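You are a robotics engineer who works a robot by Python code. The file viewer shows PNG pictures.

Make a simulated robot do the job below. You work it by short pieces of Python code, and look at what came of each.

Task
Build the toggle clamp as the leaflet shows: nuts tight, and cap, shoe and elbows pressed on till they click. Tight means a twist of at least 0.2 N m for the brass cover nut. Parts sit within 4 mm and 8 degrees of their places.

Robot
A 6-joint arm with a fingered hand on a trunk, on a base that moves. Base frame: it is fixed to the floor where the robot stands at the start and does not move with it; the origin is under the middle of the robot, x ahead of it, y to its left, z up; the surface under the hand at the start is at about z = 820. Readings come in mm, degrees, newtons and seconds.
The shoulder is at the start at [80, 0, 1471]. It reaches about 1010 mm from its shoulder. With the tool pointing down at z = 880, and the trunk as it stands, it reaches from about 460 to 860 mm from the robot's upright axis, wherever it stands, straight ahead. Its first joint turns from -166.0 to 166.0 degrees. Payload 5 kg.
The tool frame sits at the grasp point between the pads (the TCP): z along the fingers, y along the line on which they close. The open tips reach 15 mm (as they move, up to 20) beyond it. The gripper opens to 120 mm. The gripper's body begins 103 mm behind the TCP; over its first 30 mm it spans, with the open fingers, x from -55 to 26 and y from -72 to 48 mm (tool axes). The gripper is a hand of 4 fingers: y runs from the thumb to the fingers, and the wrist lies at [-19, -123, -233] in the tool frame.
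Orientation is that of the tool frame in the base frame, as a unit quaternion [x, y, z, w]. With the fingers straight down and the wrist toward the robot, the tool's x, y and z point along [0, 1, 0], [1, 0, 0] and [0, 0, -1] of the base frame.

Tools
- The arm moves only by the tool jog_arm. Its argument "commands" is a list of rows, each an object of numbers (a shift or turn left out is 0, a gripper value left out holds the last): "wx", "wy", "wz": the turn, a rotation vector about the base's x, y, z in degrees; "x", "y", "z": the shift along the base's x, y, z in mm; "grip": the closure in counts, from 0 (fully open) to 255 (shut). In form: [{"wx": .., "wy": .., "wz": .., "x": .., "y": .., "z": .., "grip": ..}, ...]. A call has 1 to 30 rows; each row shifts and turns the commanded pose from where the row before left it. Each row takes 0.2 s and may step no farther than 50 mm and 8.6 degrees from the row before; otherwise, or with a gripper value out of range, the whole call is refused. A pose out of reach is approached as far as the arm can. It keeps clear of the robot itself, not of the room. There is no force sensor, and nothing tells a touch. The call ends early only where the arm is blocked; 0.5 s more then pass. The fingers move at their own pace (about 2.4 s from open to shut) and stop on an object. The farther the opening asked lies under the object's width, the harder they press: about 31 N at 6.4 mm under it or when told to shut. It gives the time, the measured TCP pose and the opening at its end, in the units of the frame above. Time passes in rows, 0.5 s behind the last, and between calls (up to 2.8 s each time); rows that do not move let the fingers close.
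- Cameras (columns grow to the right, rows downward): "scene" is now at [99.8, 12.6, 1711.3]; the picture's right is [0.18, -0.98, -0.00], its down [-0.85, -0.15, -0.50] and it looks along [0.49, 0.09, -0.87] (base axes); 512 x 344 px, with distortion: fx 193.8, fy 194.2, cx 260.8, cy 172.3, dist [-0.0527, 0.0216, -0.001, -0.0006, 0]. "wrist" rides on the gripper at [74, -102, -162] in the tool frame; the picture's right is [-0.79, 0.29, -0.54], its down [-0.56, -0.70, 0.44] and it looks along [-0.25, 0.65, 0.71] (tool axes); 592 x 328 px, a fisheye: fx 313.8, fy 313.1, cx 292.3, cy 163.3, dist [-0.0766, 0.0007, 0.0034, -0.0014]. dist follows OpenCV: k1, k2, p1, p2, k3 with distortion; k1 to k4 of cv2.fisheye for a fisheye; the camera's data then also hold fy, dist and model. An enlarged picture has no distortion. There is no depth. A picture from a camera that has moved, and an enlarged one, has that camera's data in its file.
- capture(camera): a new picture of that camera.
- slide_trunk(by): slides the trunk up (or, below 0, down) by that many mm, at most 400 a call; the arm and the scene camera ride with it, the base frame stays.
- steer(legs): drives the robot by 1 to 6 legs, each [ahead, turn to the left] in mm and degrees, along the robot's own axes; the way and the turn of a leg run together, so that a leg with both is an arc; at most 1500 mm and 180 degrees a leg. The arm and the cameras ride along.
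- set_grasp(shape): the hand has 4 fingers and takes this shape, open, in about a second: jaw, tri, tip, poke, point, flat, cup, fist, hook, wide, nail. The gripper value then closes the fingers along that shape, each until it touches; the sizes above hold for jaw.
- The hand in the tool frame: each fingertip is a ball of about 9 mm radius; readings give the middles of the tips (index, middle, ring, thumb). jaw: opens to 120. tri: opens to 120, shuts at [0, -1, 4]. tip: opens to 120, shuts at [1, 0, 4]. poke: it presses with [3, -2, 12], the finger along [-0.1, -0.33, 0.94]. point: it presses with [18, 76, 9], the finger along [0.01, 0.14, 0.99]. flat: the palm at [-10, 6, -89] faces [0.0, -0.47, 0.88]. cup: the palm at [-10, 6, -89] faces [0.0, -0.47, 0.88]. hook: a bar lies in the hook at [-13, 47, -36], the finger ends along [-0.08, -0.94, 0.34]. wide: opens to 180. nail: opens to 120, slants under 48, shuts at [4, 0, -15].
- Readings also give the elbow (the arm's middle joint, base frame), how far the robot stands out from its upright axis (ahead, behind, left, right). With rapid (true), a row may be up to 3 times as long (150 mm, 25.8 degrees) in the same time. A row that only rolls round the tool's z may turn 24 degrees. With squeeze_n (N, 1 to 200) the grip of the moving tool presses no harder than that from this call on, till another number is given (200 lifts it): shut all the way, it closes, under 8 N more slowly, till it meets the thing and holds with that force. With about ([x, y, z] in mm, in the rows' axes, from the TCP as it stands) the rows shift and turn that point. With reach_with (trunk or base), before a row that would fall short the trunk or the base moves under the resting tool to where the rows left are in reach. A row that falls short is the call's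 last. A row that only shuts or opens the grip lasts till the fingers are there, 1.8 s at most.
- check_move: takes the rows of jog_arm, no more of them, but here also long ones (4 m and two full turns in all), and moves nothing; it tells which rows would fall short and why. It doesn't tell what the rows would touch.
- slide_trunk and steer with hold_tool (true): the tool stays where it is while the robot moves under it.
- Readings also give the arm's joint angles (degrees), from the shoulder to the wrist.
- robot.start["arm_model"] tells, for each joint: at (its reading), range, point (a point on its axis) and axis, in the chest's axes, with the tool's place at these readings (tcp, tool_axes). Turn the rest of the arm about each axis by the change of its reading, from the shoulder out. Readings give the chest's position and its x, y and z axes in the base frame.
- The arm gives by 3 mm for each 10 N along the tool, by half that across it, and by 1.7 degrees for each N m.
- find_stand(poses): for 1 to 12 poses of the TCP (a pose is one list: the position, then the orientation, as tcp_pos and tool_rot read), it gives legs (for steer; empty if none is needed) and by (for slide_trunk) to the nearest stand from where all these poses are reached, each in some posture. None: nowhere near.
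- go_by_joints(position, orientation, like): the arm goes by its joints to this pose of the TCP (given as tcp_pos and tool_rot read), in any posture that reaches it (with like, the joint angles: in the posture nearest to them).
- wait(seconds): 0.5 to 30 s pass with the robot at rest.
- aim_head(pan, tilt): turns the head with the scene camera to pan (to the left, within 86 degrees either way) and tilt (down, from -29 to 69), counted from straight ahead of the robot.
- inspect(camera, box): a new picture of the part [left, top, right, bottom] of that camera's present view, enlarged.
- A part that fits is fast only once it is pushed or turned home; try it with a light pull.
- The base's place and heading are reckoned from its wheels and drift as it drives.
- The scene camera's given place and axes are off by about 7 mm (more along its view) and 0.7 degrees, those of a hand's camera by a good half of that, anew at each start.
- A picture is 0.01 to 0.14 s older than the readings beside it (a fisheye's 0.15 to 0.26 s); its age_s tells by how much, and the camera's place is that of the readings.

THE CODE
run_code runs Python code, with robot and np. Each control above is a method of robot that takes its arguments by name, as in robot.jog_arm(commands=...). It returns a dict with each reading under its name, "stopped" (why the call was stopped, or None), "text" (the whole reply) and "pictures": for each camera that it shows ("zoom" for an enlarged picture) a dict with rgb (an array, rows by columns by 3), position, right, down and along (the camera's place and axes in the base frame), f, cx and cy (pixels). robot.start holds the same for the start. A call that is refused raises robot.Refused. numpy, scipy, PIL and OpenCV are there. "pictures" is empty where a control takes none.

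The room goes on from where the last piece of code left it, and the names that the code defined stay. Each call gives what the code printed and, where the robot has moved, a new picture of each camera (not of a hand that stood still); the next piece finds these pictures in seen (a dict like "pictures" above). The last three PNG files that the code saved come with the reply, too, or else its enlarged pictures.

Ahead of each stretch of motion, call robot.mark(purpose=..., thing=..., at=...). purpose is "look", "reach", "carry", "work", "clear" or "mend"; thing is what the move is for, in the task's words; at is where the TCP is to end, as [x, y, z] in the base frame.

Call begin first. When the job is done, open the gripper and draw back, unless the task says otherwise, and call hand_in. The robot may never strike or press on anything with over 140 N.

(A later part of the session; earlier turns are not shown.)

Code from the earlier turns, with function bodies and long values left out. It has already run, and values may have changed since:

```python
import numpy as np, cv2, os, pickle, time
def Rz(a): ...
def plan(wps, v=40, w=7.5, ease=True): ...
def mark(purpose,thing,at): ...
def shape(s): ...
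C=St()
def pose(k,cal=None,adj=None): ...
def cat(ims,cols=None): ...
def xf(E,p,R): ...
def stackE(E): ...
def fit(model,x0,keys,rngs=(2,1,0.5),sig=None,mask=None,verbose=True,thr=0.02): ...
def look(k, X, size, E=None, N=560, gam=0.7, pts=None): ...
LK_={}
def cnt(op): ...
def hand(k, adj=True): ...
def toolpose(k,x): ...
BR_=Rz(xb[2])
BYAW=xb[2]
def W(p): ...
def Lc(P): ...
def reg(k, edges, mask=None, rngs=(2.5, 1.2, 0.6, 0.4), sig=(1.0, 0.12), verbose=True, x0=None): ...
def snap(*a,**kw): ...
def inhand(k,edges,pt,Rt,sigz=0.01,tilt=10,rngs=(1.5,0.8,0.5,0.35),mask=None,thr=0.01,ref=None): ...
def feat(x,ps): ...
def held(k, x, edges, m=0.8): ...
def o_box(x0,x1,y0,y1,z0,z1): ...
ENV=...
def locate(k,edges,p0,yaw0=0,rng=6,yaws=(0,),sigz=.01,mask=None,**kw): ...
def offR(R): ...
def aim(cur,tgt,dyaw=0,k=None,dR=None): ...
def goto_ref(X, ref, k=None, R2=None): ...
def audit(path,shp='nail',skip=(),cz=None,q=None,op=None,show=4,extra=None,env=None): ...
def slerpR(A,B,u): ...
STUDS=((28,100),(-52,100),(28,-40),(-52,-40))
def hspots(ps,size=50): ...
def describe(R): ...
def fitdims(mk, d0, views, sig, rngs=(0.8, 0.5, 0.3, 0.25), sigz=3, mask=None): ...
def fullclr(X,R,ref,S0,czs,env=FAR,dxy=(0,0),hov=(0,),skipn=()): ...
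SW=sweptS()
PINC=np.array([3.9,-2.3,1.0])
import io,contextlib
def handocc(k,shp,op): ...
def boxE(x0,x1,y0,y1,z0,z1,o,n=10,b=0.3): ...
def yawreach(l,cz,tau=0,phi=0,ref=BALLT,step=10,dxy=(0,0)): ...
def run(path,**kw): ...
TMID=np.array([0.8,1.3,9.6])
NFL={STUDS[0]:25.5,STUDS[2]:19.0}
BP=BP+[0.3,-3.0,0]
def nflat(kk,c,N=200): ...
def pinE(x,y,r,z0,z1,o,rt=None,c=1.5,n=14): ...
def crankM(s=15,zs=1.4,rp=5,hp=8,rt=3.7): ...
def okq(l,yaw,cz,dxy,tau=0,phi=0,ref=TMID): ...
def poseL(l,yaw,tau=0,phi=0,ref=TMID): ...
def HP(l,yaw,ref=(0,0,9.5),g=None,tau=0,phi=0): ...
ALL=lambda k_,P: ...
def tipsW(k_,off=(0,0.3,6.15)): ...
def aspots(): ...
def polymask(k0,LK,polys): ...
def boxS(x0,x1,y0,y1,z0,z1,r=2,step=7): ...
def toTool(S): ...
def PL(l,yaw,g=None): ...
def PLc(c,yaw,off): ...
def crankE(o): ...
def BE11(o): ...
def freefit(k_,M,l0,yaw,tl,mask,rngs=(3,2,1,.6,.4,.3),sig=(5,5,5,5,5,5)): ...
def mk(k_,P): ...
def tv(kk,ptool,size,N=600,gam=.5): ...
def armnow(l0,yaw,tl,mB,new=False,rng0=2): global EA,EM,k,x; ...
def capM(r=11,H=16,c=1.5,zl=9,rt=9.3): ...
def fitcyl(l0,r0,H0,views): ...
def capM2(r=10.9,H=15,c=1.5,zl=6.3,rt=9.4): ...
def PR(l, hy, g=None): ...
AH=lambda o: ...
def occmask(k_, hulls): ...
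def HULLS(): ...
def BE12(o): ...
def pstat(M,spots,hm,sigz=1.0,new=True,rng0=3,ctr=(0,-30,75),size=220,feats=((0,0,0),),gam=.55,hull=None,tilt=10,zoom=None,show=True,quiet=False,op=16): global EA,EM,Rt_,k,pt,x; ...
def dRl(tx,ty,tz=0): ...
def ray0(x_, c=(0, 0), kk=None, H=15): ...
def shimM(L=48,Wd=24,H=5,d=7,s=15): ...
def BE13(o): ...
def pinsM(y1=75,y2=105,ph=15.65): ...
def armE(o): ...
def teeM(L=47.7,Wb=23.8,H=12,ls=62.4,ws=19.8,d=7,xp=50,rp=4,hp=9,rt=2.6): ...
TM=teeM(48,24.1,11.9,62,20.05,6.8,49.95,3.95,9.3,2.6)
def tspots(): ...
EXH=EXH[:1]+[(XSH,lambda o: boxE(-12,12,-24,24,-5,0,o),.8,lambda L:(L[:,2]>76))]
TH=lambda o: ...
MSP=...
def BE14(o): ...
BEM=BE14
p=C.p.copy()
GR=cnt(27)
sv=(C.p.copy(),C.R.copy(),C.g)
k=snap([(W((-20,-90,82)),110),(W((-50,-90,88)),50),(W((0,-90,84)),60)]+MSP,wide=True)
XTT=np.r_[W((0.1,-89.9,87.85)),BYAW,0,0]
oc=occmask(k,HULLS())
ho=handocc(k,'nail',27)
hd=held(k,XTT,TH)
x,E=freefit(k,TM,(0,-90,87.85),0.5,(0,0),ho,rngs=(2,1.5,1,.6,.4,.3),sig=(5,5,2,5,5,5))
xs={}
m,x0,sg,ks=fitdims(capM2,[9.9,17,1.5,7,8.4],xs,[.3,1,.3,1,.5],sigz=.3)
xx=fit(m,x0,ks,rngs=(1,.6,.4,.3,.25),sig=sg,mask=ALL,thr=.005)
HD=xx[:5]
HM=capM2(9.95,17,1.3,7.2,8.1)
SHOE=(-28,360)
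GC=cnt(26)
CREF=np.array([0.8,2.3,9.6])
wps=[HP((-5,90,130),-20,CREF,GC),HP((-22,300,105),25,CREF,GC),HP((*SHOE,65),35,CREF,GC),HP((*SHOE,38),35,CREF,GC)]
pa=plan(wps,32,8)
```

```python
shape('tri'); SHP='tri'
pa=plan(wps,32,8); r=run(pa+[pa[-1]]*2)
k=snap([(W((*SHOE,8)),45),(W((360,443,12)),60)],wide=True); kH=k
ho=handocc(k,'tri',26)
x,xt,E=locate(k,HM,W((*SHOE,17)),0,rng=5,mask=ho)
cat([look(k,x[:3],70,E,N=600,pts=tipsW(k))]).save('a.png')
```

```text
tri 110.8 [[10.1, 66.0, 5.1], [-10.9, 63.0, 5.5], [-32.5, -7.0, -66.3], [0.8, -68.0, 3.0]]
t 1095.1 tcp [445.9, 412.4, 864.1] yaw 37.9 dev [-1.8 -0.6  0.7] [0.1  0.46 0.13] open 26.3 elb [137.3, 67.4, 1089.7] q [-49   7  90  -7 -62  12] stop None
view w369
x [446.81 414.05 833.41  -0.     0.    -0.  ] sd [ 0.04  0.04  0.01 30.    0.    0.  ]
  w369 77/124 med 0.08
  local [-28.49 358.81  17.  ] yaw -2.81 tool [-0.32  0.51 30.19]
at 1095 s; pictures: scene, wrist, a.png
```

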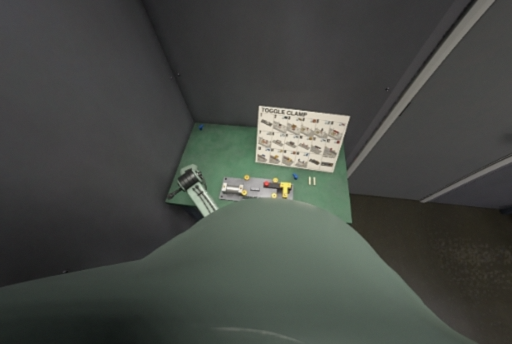

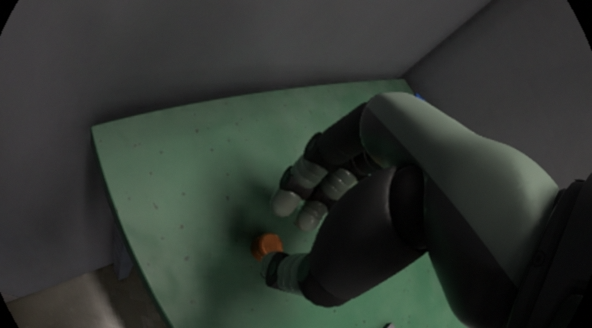

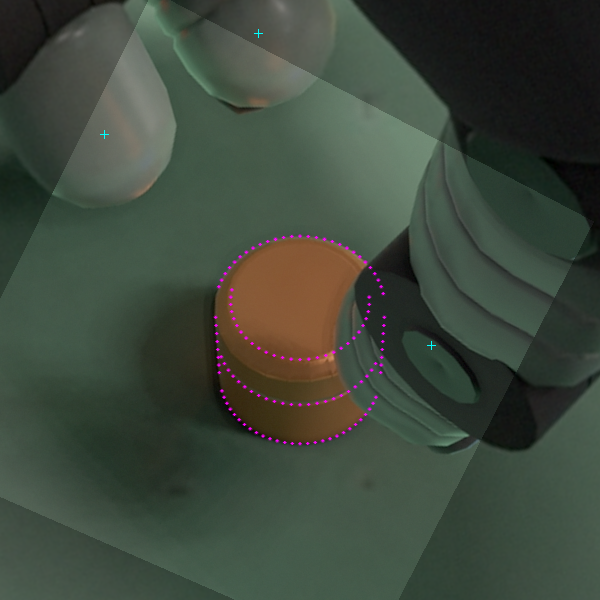

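```python
p,R=goto_ref(x[:3],np.array([0.3,2.4,5.0]),k)
r=run([(p+[0,0,z],R,GC) for z in (18,10,3,0,0,0)])
k=snap([(x[:3],45)],wide=False); ho=handocc(k,'tri',26)
x,xt,E=locate(k,HM,x[:3],0,rng=3,mask=ho); print(np.round([Lc(v) for v in tipsW(k)],1))
cat([look(k,x[:3],70,E,N=600,pts=tipsW(k))]).save('a.png')
```

```text
t 1096.3 tcp [446.0, 412.4, 838.6] yaw 37.9 dev [-0.4  1.   0.4] [0.1  0.46 0.08] open 26.3 elb [137.0, 67.4, 1086.4] q [-49   7  86  -7 -58  13] stop None
view w370
x [446.88 415.19 833.41   0.     0.     0.  ] sd [ 0.04  0.04  0.01 30.    0.    0.  ]
  w370 99/124 med 0.05
  local [-28.36 359.94  17.  ] yaw -2.81 tool [0.99 2.05 5.13]
[[-19.  379.2  11.9]
 [ -5.1 361.6  11.5]
 [-16.  326.6  81. ]
 [-48.2 345.3  12.2]]
at 1096 s; pictures: scene, wrist, a.png
```

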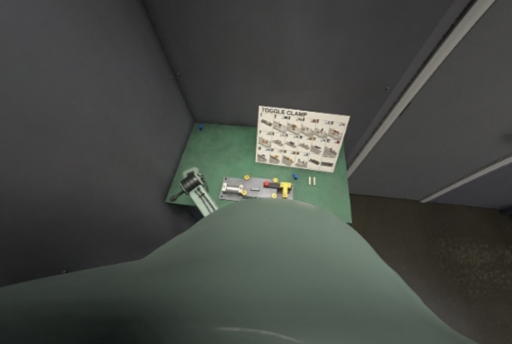

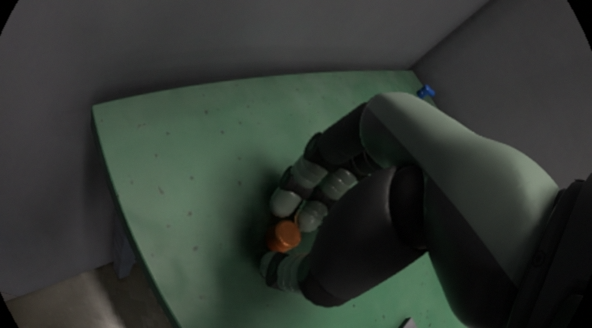

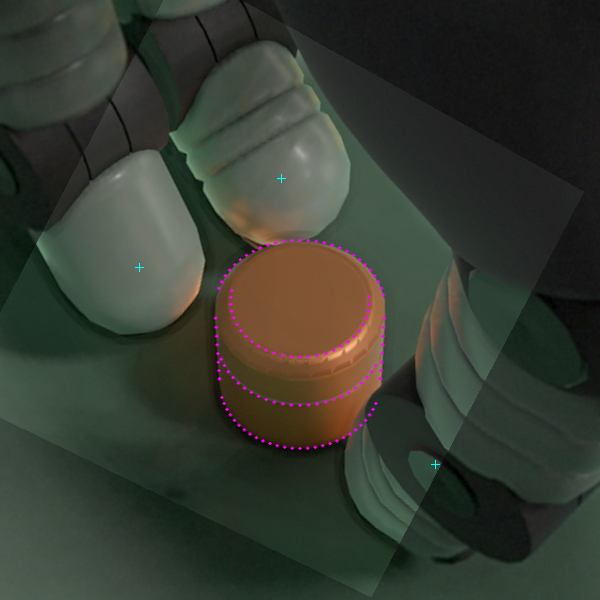

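```python
p=C.p+[0,0,-0.4]; GH=cnt(6); ptT,RtT=toolpose(k,x)
r=run([(p,C.R,GH),(p,C.R,GH)],squeeze_n=10)
print(C.r['fingertips'],C.r['opening'])
mark('carry','orange shoe',W((-50,-90,100)))
p0=C.p.copy(); r=run([(p0+[0,0,z],C.R,GH) for z in (3,9,17,27,36,36)])
print(C.r['fingertips'],C.r['opening'])
pt=np.array([0.5,2.4,5.0]); Rt_=RtT.copy()
k=snap(hspots([(0,0,-6)],45),wide=False)
X=hand(k)[0]+hand(k)[1]@pt
cat([look(k,X-[0,0,5],50,None,N=800,gam=.55)]).save('a.png'); LC=LK_[k]
```

```text
t 1097.8 tcp [444.7, 411.9, 837.8] yaw 37.9 dev [-1.7  0.5 -0. ] [0.1  0.46 0.08] open 13.6 elb [134.9, 65.4, 1088.9] q [-48   7  86  -7 -58  12] stop None
[[10.3, 14.9, 5.6], [-12.2, 13.5, 3.6], [-32.9, -6.8, -72.0], [0.7, -15.8, 2.6]] 13.6
t 1099.3 tcp [446.3, 412.4, 873.7] yaw 37.9 dev [-0.1  1.  -0.1] [0.05 0.36 0.08] open 13.8 elb [134.9, 65.4, 1088.9] q [-48   7  92  -7 -64  12] stop None
[[10.3, 14.9, 5.6], [-12.2, 13.5, 3.6], [-33.2, -5.0, -78.4], [-0.1, -15.9, 2.7]] 13.8
view w371
at 1099 s; pictures: scene, wrist, a.png
```

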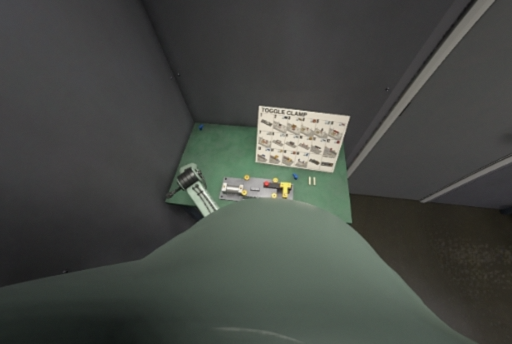

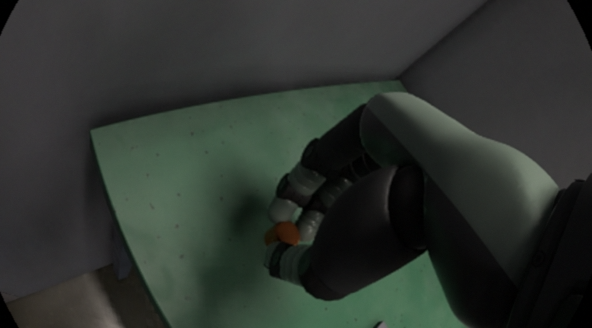

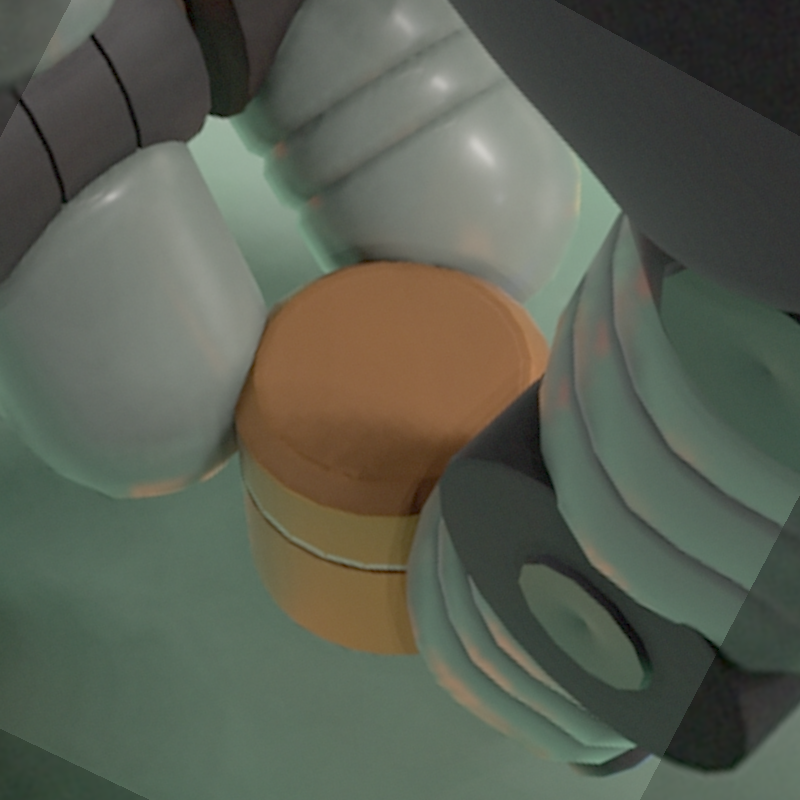

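```python
mC=polymask(k,LC,[[(-200,-200),(190,140),(255,270),(262,330),(240,390),(228,455),(150,502),(-200,502)],[(1200,-300),(430,-20),(622,210),(560,310),(538,380),(440,470),(405,560),(408,640),(440,710),(570,775),(1200,900)]])
with contextlib.redirect_stdout(io.StringIO()): x_,xt,E=locate(k,HM,X,0,rng=3,mask=mC)
x,pt,Rt_,EA=inhand(k,HM,xt,Rt_,sigz=.5,mask=mC,rngs=(.8,.5,.3,.25))
P,T=stackE(EA); m_=mC(k,P)
cat([look(k,X-[0,0,5],50,[(P[m_],T[m_])],N=700,gam=.55)]).save('a.png')
ENV.pop('shoe',None)
exC=toTool(np.array([[0,0,-8.5,10.]]))
pa=plan([PR((-28,320,100),35),PR((-32,170,128),35),PR((-46,-50,134),35),PR((-50,-88,126),35),PR((-50,-90.5,117.5),35)],30,8)
audit(pa,'tri',op=14,extra=exC,show=5); print(describe(pa[-1][1]))
```

```text
x [446.64 415.72 868.39   0.14  -4.66   2.1 ] sd [ 0.28  0.07  0.38 30.    0.53  0.5 ]
  w371 67/124 med 0.09
  tool [1.72 2.02 5.46] local [-28.58 360.49  51.98] yaw -2.67 tilt [-4.66  2.1 ]
margins [116.6  54.2  23.1 125.9  22.2 114.9] err 0.00 max step [5.6 2.5 5.8 3.2 2.9 4.8]
rows 19 [(11.2, 'part', 'Tstem', 18), (22.6, 'mid', 'Ton', 18), (23.3, 'part', 'postN', 18), (29.7, 'mid', 'armpins', 18), (32.8, 'mid', 'shimon', 18)]
yaw 34.9 tau 2.7 phi 4.3
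at 1099 s; pictures: a.png
```

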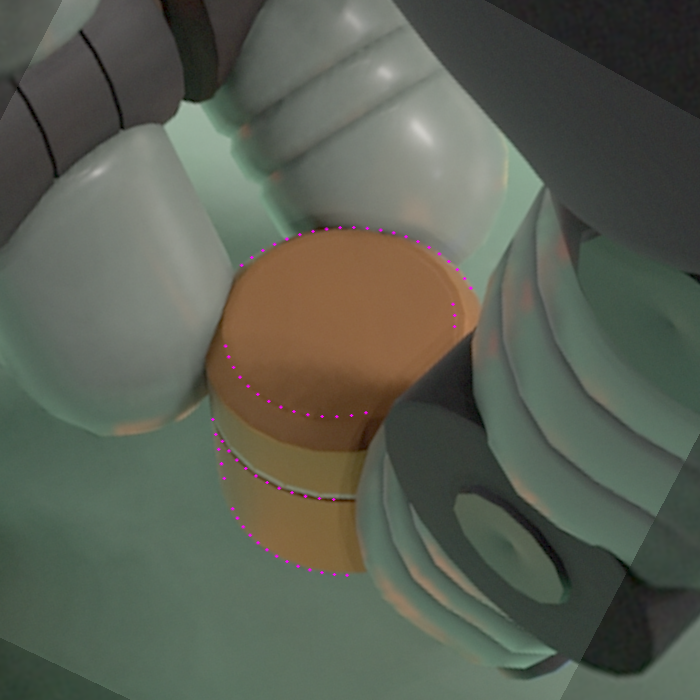

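```python
r=run(pa+[pa[-1]]*3)
TP0=np.array([0.05,-89.9,87.85]); TYW=0.7
def teeE(o): return xf(TM(Rz(-TYW)@(o-TP0)),TP0,Rz(TYW))
XTT=np.r_[W(TP0),BYAW+TYW,0,0]
EXH=EXH[:2]+[(XTT,lambda o: boxE(-12,12,-24,24,-12,0,o),.8,lambda L:(L[:,2]>75.9)&(L[:,1]<-65)),(XTT,lambda o: boxE(-62,-12,-10,10,-12,0,o),.8,lambda L:(L[:,2]>75.9)&(L[:,1]<-65))]
def BE15(o): return BE14(o)+teeE(o)
BEM=BE15
MSP=[(W((*c,62)),55) for c in STUDS]+[(W((-12,0,56)),170),(W((-50,-90,88)),55),(W((0,-90,82)),75),(W((0,0,76)),55),(W((5,-45,62)),110),(W((-25,-90,84)),70)]
pstat(HM,hspots([(0,0,-6)],45),mC,sigz=.4,feats=((0,0,-17),),ctr=(-15,-45,75),size=200,zoom=((-48,-90,97),65),op=14)
```

```text
t 1103.8 tcp [448.6, -38.4, 939.5] yaw 37.8 dev [0.  0.1 1. ] [0.32 0.62 0.11] open 9.9 elb [64.4, 5.6, 1079.4] q [ 27  -7 118  38 -93 -56] stop None
view w372
x [-0.28 -0.14 -0.53  0.05 -0.04  0.18] sd [0.19 0.17 0.22 0.04 0.04 0.03]
  w372 382/1028 med 0.07
x [448.64 -34.9  933.45   0.26   5.36  -0.25] sd [ 0.06  0.07  0.01 30.    0.45  0.42]
  w372 64/124 med 0.04
  tool [1.63 1.2  5.62] local [-48.69 -89.68 117.03] yaw -2.55 tilt [ 5.36 -0.25]
feat [[-48.54, -88.1, 100.11]] change [-0.09 -0.82  0.16] [-3.73  3.43  0.06] hand-cmd [ 1.92  1.35 -0.26] tilt local [ 5.34 -0.51] open 9.9
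at 1104 s; pictures: scene, wrist, a.png
```

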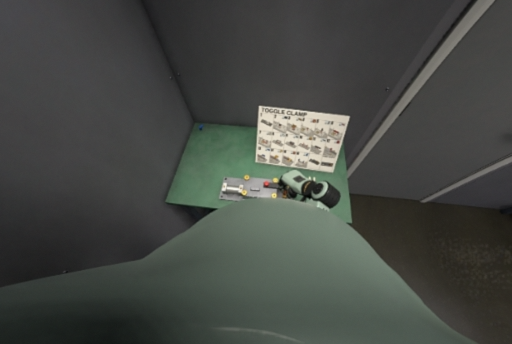

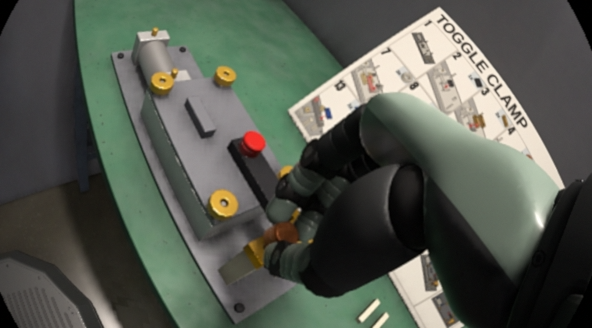

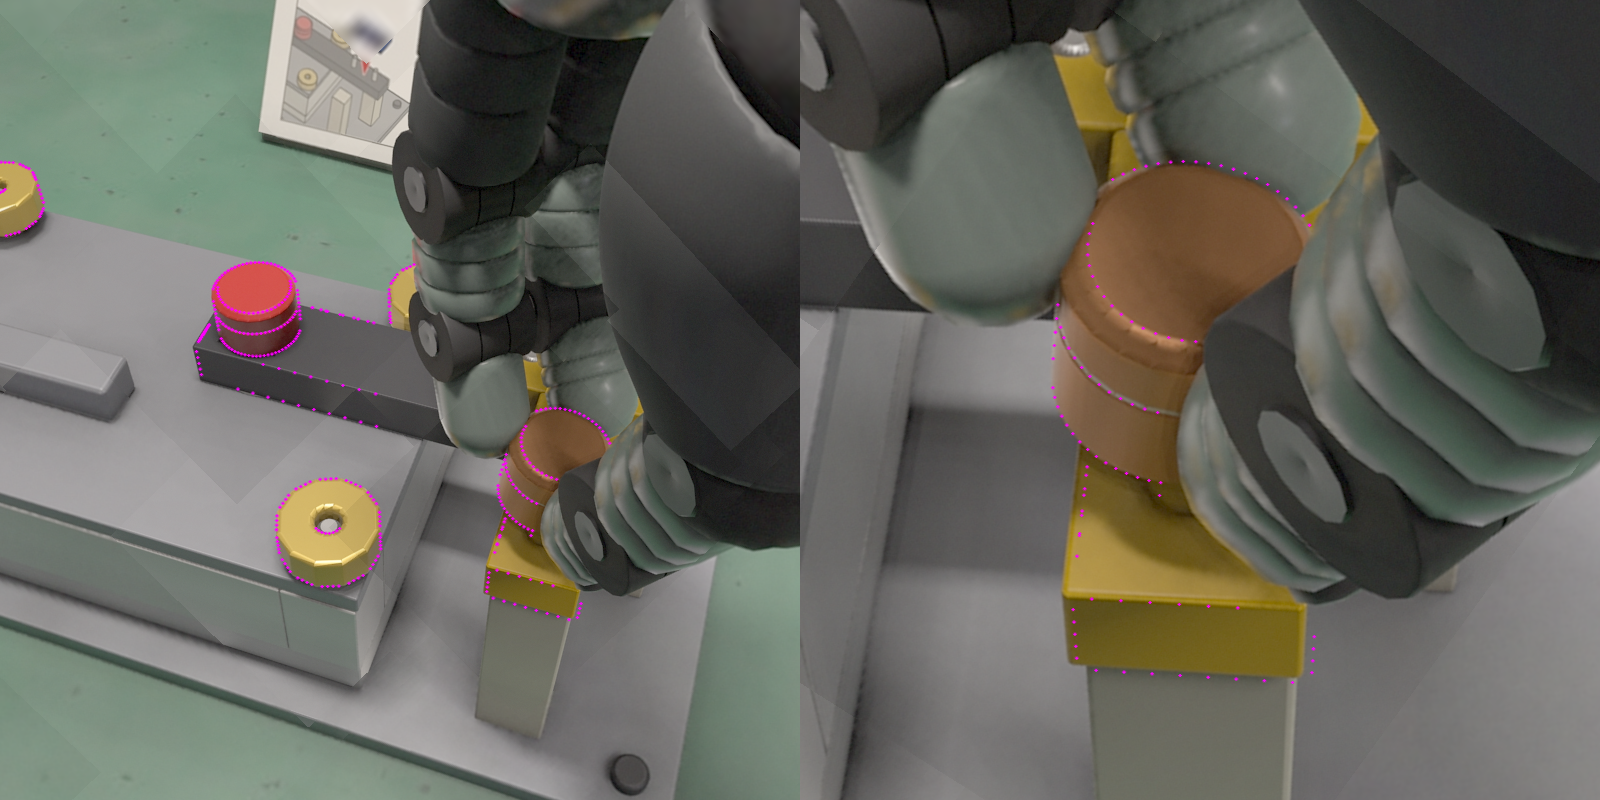

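```python
hd=held(k,x,HM); ho=handocc(k,'tri',12)
def m(x_,k_):
    R_=Rz(x_[2]); p_=np.array([x_[0],x_[1],87.85]); return xf(xf(TM(R_.T@(Lc(pose(k_)[0])-p_)),p_,R_),BP,BR_)
mk=lambda k_,P: mC(k_,P)&hd(k_,P)&((Lc(P)[:,0]<-44)&(Lc(P)[:,2]<88.5)|ho(k_,P)&(Lc(P)[:,0]>-13))
xx=fit(m,[0.05,-89.9,-0.1],[k],rngs=(1.5,.8,.5,.3),sig=[.3,.3,2],mask=mk,thr=.01); TP0=np.array([xx[0],xx[1],87.85]); TYW=xx[2]; PIN=TP0+Rz(TYW)@[-49.95,0,0]; print(PIN)
XTT=np.r_[W(TP0),BYAW+TYW,0,0]; EXH[2]=(XTT,)+EXH[2][1:]; EXH[3]=(XTT,)+EXH[3][1:]
cur=feat(x,[[0,0,-17]])[0]
p,R=aim(cur,(PIN[0],PIN[1],99.3),dR=dRl(-4.3,0.4))
r=run([((C.p+p)/2+[0,0,.5],slerpR(C.R,R,.5),GH)]+[(p,R,GH)]*4)
pstat(HM,hspots([(0,0,-6)],45),mC,sigz=.4,feats=((0,0,-17),),ctr=(-15,-45,75),size=200,zoom=((-48,-90,97),65),op=14)
```

```text
x [  0.31 -89.77  -0.02] sd [0.07 0.26 0.27]
  w372 38/292 med 0.08
[-49.64 -89.75  87.85]
t 1104.9 tcp [447.4, -38.1, 936.8] yaw 38.0 dev [-0.2  0.9 -1.1] [0.48 0.55 0.19] open 9.9 elb [61.3, 8.0, 1082.2] q [ 25  -8 120  34 -92 -56] stop None
view w373
x [-0.63 -0.53  0.46 -0.08 -0.02  0.13] sd [0.18 0.18 0.2  0.04 0.04 0.03]
  w373 374/1028 med 0.06
x [447.52 -35.64 932.28   0.3    1.47  -1.15] sd [ 0.07  0.08  0.01 30.    0.5   0.49]
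  w373 63/124 med 0.04
  tool [1.62 1.23 5.92] local [-49.85 -90.37 115.87] yaw -2.51 tilt [ 1.47 -1.15]
feat [[-49.49, -89.95, 98.88]] change [-0.01  0.02  0.29] [-1.1  -0.31  0.02] hand-cmd [ 1.77  1.06 -0.37] tilt local [ 1.42 -1.22] open 9.9
at 1105 s; pictures: scene, wrist, a.png
```

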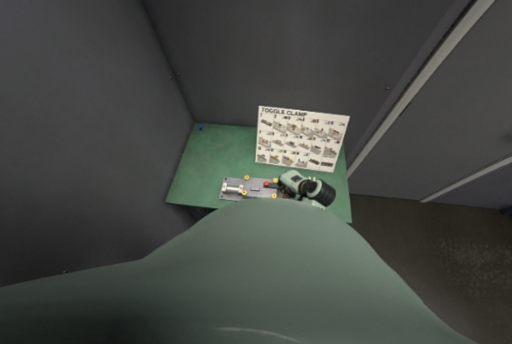

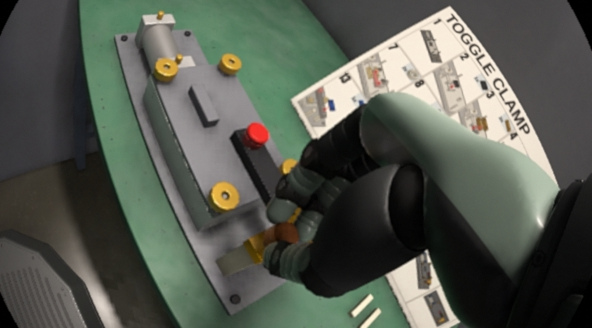

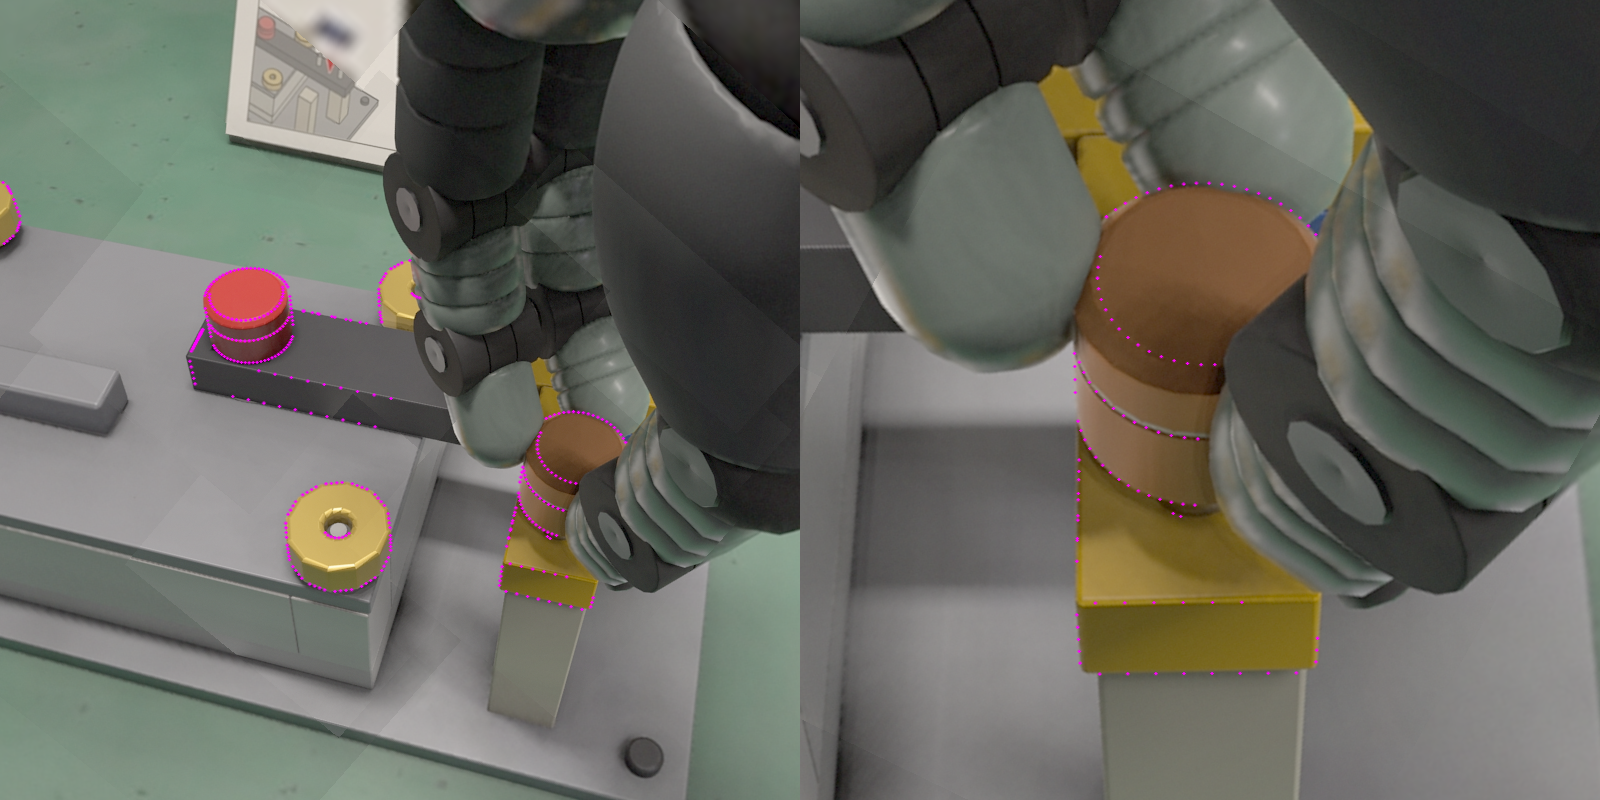

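```python
mark('work','orange shoe',C.p-[0,0,12])
p=C.p+BR_@[0,0.3,0]
r=run([(p-[0,0,d],C.R,GH) for d in (1.2,2.4,3.6,4.8,6.2,7.6,9,9)])
pstat(HM,hspots([(0,0,-6)],45),mC,sigz=.4,feats=((0,0,-17),),ctr=(-15,-45,75),size=200,zoom=((-48,-90,95),65),op=14); print(ray0(x,PIN[:2],H=17))
```

```text
t 1106.8 tcp [447.4, -39.0, 928.9] yaw 38.0 dev [-0.2 -0.3 -0. ] [0.48 0.55 0.19] open 9.9 elb [57.6, 8.0, 1080.0] q [ 25  -8 118  34 -90 -57] stop None
view w374
x [-0.16 -0.48  0.58 -0.03  0.06  0.13] sd [0.18 0.17 0.2  0.04 0.04 0.03]
  w374 384/1028 med 0.08
x [448.27 -36.23 923.16   0.31   0.64  -0.35] sd [ 0.06  0.1   0.01 30.    0.55  0.42]
  w374 66/124 med 0.05
  tool [1.7  1.7  6.15] local [-49.13 -91.   106.75] yaw -2.50 tilt [ 0.64 -0.35]
feat [[-49.02, -90.82, 89.75]] change [0.09 0.47 0.24] [ 1.16 -0.23  0.01] hand-cmd [ 2.2  -0.21 -0.27] tilt local [ 0.62 -0.38] open 9.9
[-49.65 -90.82  90.65]
at 1107 s; pictures: scene, wrist, a.png
```

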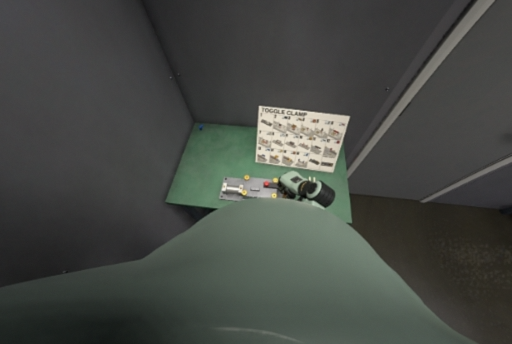

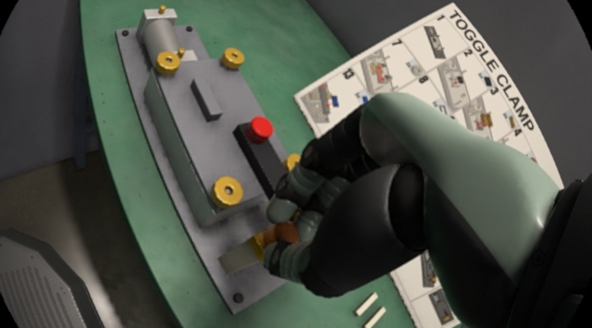

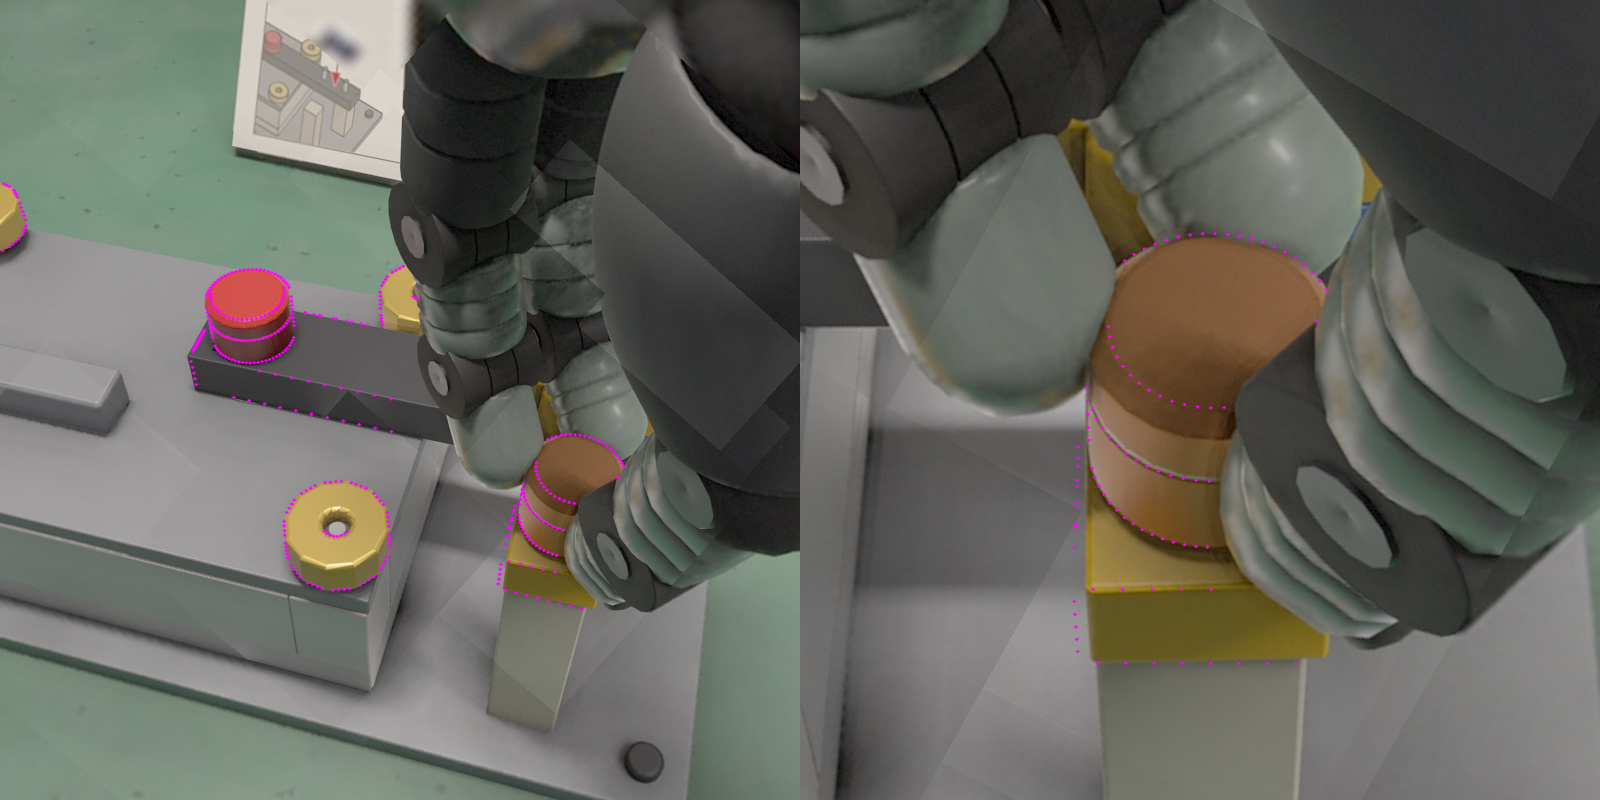

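```python
GP=cnt(2); p=C.p+BR_@[-0.2,0.8,0]
r=run([(p-[0,0,1.2],C.R,GH),(p-[0,0,2.4],C.R,GH),(p-[0,0,2.4],C.R,GP)]+[(p-[0,0,d],C.R,GP) for d in (4,5.5,7,7)],squeeze_n=22)
print(C.r['fingertips'])
pstat(HM,hspots([(0,0,-6)],45),mC,sigz=.8,feats=((0,0,-17),),ctr=(-15,-45,75),size=200,zoom=((-48,-90,93),65),op=14); print(ray0(x,PIN[:2],H=17))
```

```text
t 1108.3 tcp [447.4, -37.6, 925.7] yaw 38.0 dev [0.  0.3 3.8] [0.53 0.4  0.19] open 11.2 elb [54.1, 8.4, 1081.1] q [ 25  -8 118  34 -89 -57] stop None
[[11.1, 14.1, 4.1], [-11.2, 11.7, 4.6], [-33.2, -5.0, -78.4], [-0.2, -15.7, 3.6]]
view w375
x [-0.49 -0.65  0.59 -0.12  0.03  0.11] sd [0.18 0.17 0.2  0.04 0.04 0.03]
  w375 358/1028 med 0.06
x [448.91 -35.78 920.34   0.22   1.01   1.28] sd [ 0.07  0.08  0.01 30.    0.51  0.46]
  w375 62/124 med 0.06
  tool [1.16 2.23 5.21] local [-48.46 -90.58 103.93] yaw -2.59 tilt [1.01 1.28]
feat [[-48.83, -90.27, 86.93]] change [-0.54  0.53 -0.95] [1.16 1.43 0.03] hand-cmd [ 2.29 -0.44  2.95] tilt local [1.07 1.22] open 11.2
[-49.65 -90.26  88.09]
at 1108 s; pictures: scene, wrist, a.png
```

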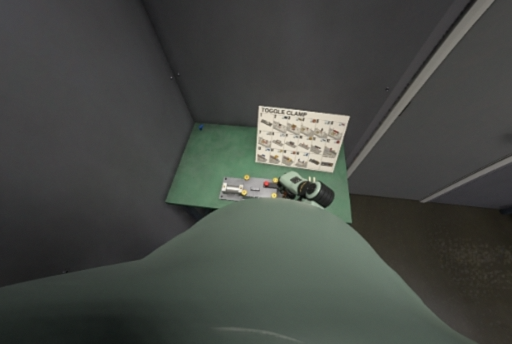

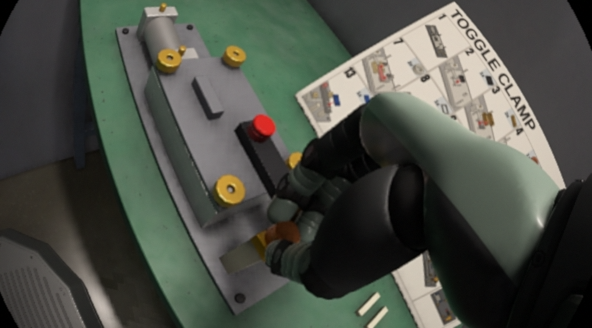

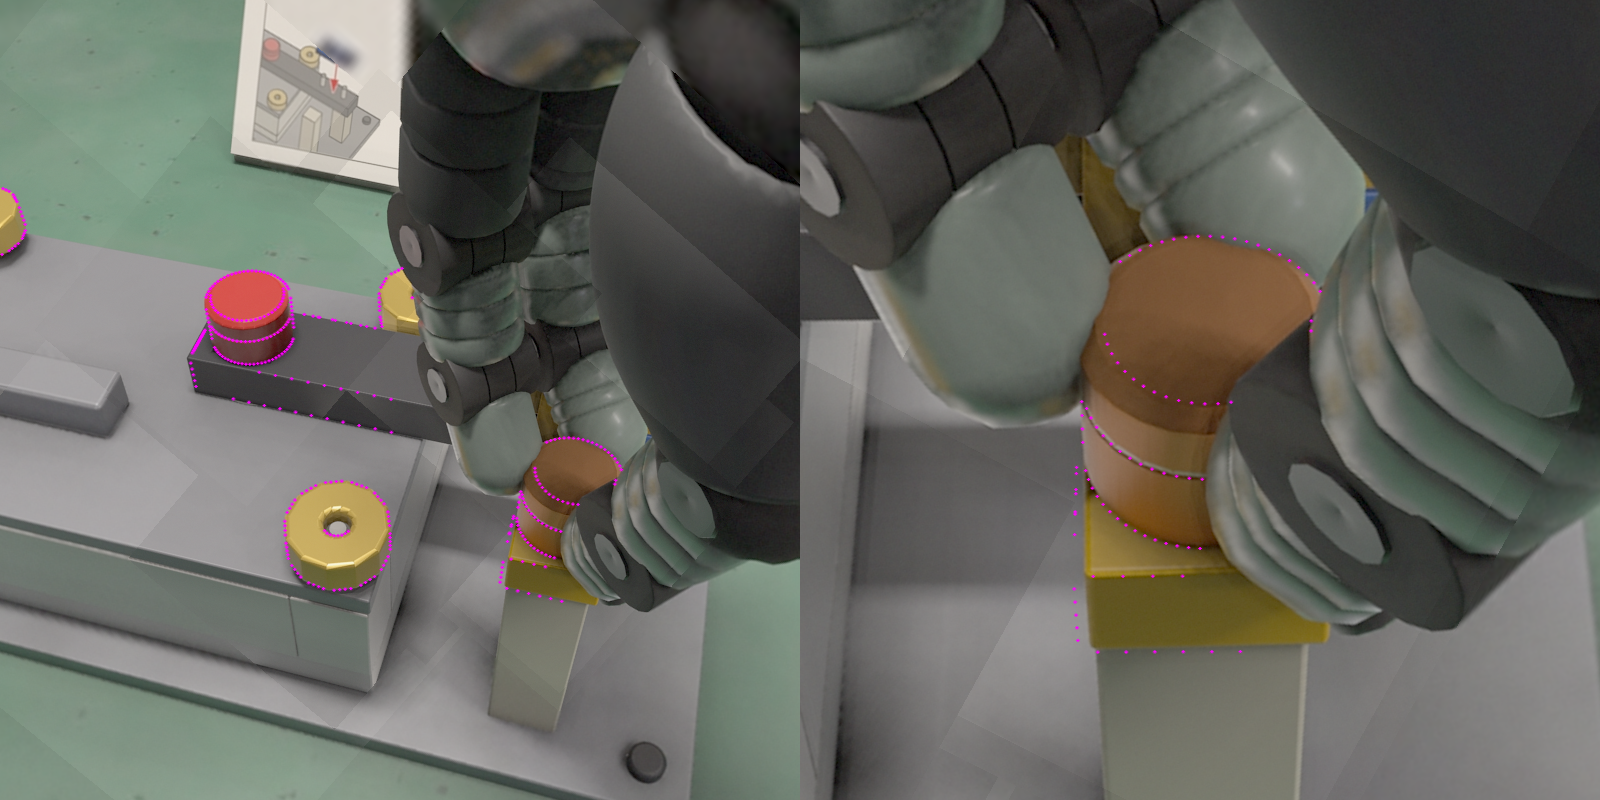

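```python
p=C.p.copy()
r=run([(p-[0,0,d],C.R,GP) for d in (1.5,3,4.5,4.5)],squeeze_n=28)
print(C.r['fingertips'])
pstat(HM,hspots([(0,0,-6)],45),mC,sigz=.8,feats=((0,0,-17),),op=14,quiet=True,show=False); print(ray0(x,PIN[:2],H=17))
i1=look(k,W((-52,-90,88)),55,None,N=650)
p=C.p.copy()
r=run([(p+[0,0,d],C.R,GP) for d in (3,6,8,9.5,10.5,10.5)],squeeze_n=16)
pstat(HM,hspots([(0,0,-6)],45),mC,sigz=.8,feats=((0,0,-17),),op=14,quiet=True,show=False); print(ray0(x,PIN[:2],H=17))
cat([i1,look(k,W((-52,-90,88)),55,None,N=650)]).save('a.png')
```

```text
t 1109.2 tcp [447.7, -37.7, 925.2] yaw 38.1 dev [0.3 0.2 7.8] [0.43 0.19 0.19] open 10.6 elb [58.3, 9.5, 1079.0] q [ 25  -9 118  34 -89 -57] stop None
[[12.5, 12.6, 4.0], [-12.1, 11.9, 4.1], [-33.2, -5.0, -78.4], [-0.7, -14.6, 2.2]]
view w376
x [449.36 -35.35 919.79   0.25   0.45   1.56] sd [ 0.06  0.08  0.01 30.    0.52  0.46]
  w376 63/124 med 0.07
  tool [1.37 2.94 4.93] local [-48.   -90.17 103.38] yaw -2.56 tilt [0.45 1.56]
feat [[-48.45, -90.02, 86.38]] change [ 0.21  0.71 -0.28] [ 0.79 -0.22 -0.03] hand-cmd [ 2.29 -0.61  6.59] tilt local [0.52 1.54] open 10.6
[-49.64 -90.02  88.04]
t 1110.6 tcp [446.8, -36.9, 928.2] yaw 38.0 dev [-0.6  1.   0.3] [0.38 0.6  0.19] open 10.1 elb [61.2, 6.8, 1081.2] q [ 25  -8 118  34 -90 -57] stop None
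view w377
x [448.41 -34.51 922.3    0.31   0.14   2.98] sd [ 0.06  0.08  0.01 30.    0.49  0.43]
  w377 64/124 med 0.05
  tool [1.91 2.2  5.19] local [-48.91 -89.29 105.89] yaw -2.50 tilt [0.14 2.98]
feat [[-49.79, -89.21, 88.92]] change [ 0.54 -0.74  0.26] [ 0.97  0.44 -0.01] hand-cmd [ 2.29  0.25 -1.1 ] tilt local [0.29 2.97] open 10.1
[-49.64 -89.21  88.71]
at 1111 s; pictures: scene, wrist, a.png
```

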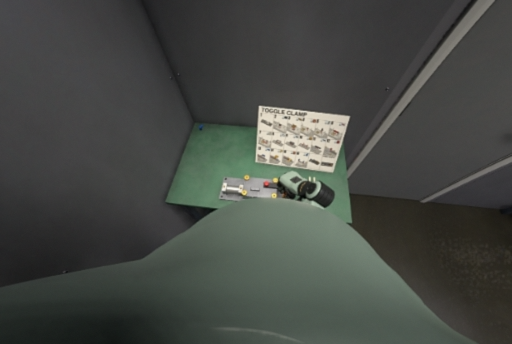

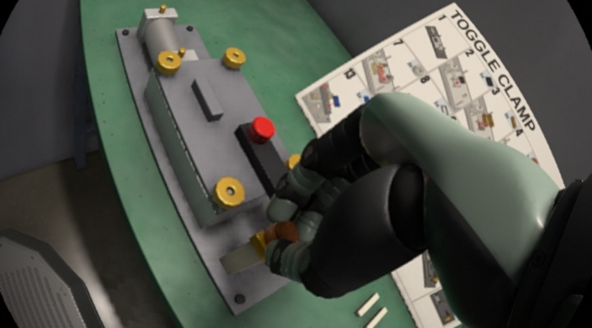

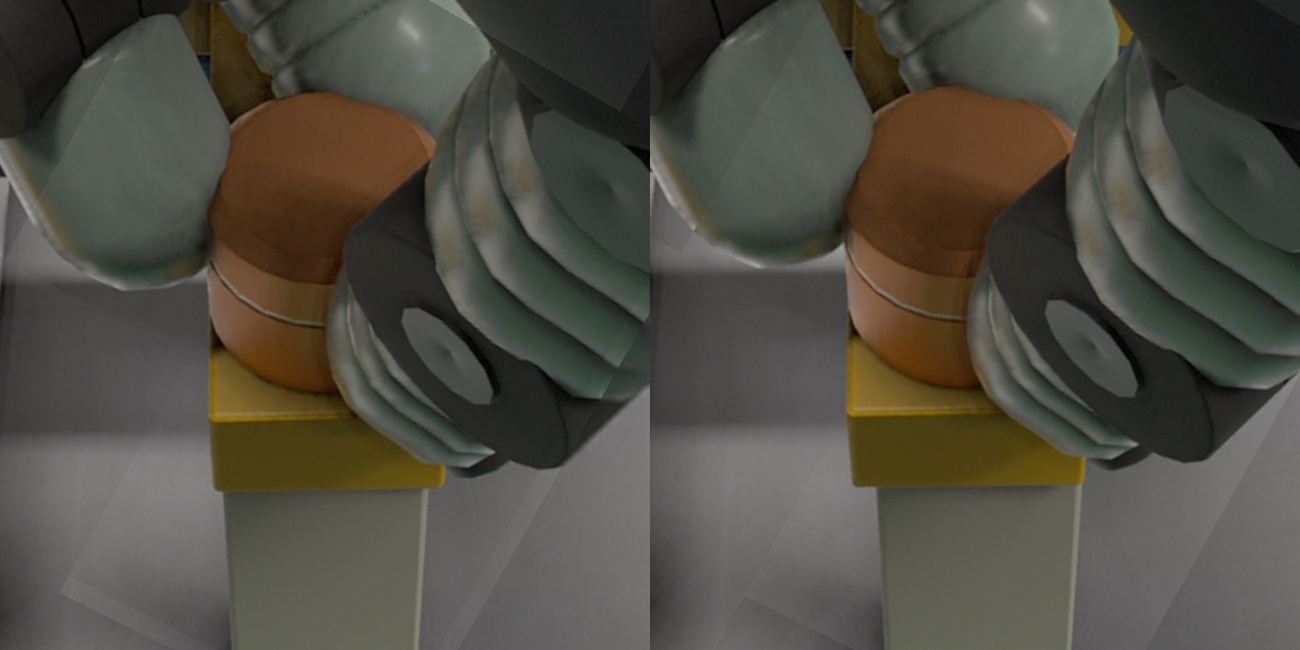

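```python
p=C.p.copy()
r=run([(p+[0,0,d],C.R,GP) for d in (0.9,1.7,1.7)])
pstat(HM,hspots([(0,0,-6)],45),mC,sigz=.8,feats=((0,0,-17),),op=14,quiet=True,show=False); print(ray0(x,PIN[:2],H=17))
cat([i1,look(k,W((-52,-90,88)),55,None,N=650)]).save('a.png')
```

```text
t 1111.2 tcp [448.4, -37.0, 930.1] yaw 38.0 dev [1.  0.9 0.5] [0.38 0.6  0.19] open 9.9 elb [56.3, 10.2, 1083.3] q [ 25  -8 118  33 -90 -57] stop None
view w378
x [448.91 -34.54 923.21   0.3   -0.2    4.09] sd [ 0.06  0.08  0.01 30.    0.49  0.44]
  w378 63/124 med 0.04
  tool [1.52 2.3  5.47] local [-48.4  -89.34 106.8 ] yaw -2.52 tilt [-0.2   4.09]
feat [[-49.62, -89.34, 89.84]] change [-0.39  0.1   0.28] [1.07 0.45 0.  ] hand-cmd [ 2.46  0.47 -1.62] tilt local [0.01 4.1 ] open 9.9
[-49.64 -89.34  89.87]
at 1111 s; pictures: scene, wrist, a.png
```

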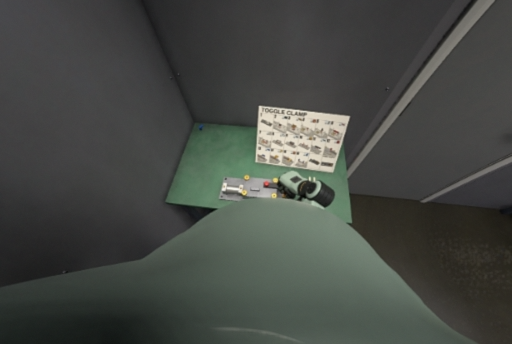

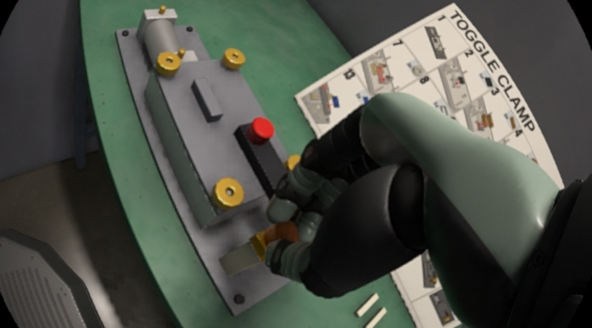

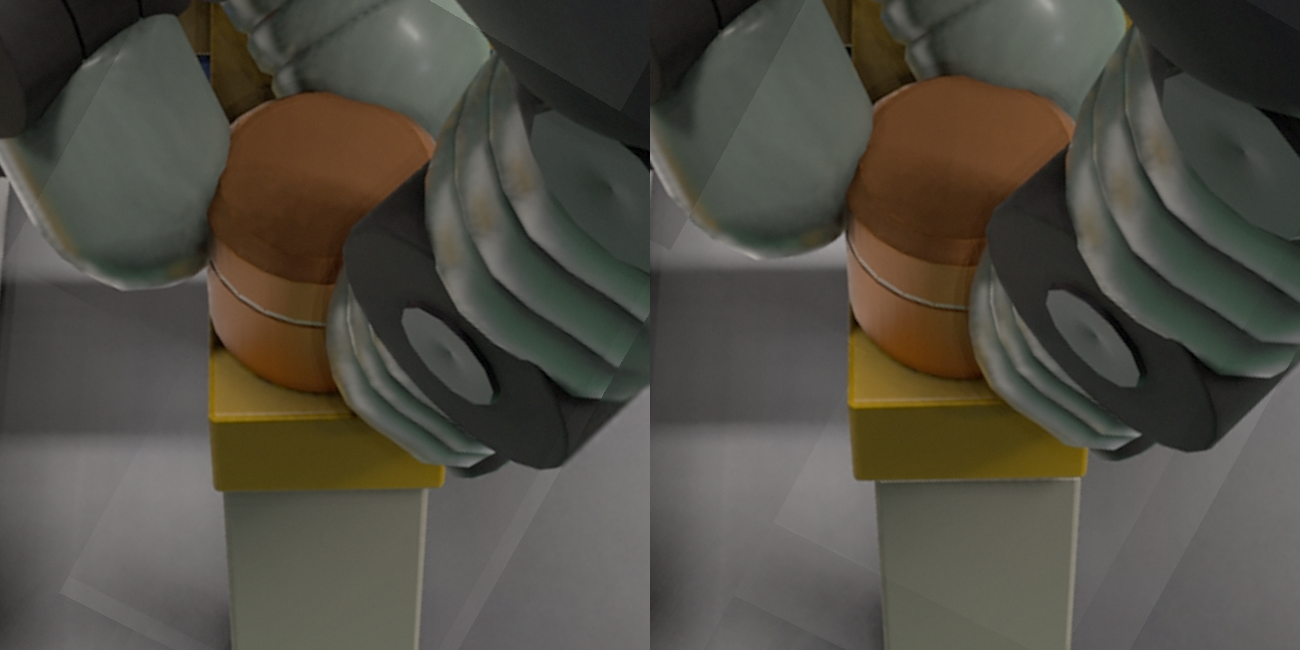

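```python
mark('clear','orange shoe',C.p+[0,0,30])
p=C.p+BR_@[0,-0.4,-3.3]
r=run([(p+[0,0,1.6],C.R,GP),(p,C.R,GP),(p,C.R,cnt(27))],squeeze_n=10)
r=run([(p+[0,0,z],C.R,cnt(27)) for z in (4,12,22,32,32)])
k=snap([(W((88,-140,12)),60)]+MSP,wide=True); kI=k
oc=occmask(k,HULLS()); ho=handocc(k,'tri',27); hd=held(k,np.r_[W((-49.6,-89.8,104.9)),0,0,0],HM)
EM=reg(k,BE14,mask=lambda k_,P: oc(k_,P)&ho(k_,P)&hd(k_,P),rngs=(3,1.5,.8,.5,.3),sig=(2,.15))
x,E=freefit(k,HM,(-49.6,-89.8,104.9),0,(0,0),ho,rngs=(1.5,1,.6,.4,.3),sig=(5,5,.3,.01,5,5)); print(ray0(x,PIN[:2],H=17))
cat([look(k,W((-45,-90,90)),70,E,N=700),look(k,W((-10,-70,78)),170,None,N=700)]).save('a.png')
```

```text
t 1113.1 tcp [448.2, -38.2, 926.2] yaw 38.0 dev [ 0.8  0.1 -0.1] [0.48 0.55 0.19] open 27.8 elb [56.3, 10.2, 1083.3] q [ 25  -8 118  34 -90 -57] stop None
t 1114.3 tcp [448.6, -38.9, 958.2] yaw 38.0 dev [ 1.2 -0.6 -0.1] [0.48 0.55 0.19] open 27.7 elb [65.0, 3.4, 1081.3] q [ 25  -7 122  34 -94 -54] stop None
view w379
x [-1.09  0.58 -3.21 -0.12 -0.1   0.17] sd [0.21 0.19 0.21 0.04 0.04 0.03]
  w379 383/736 med 0.07
x [448.33 -35.59 921.5    2.81   0.61   1.75] sd [0.17 0.06 0.27 0.01 0.4  0.34]
  w379 90/124 med 0.05
  local [-49.03 -90.37 105.09] yaw 0.00 tilt [0.69 1.71]
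[-49.65 -90.16  88.27]
at 1114 s; pictures: scene, wrist, a.png
```

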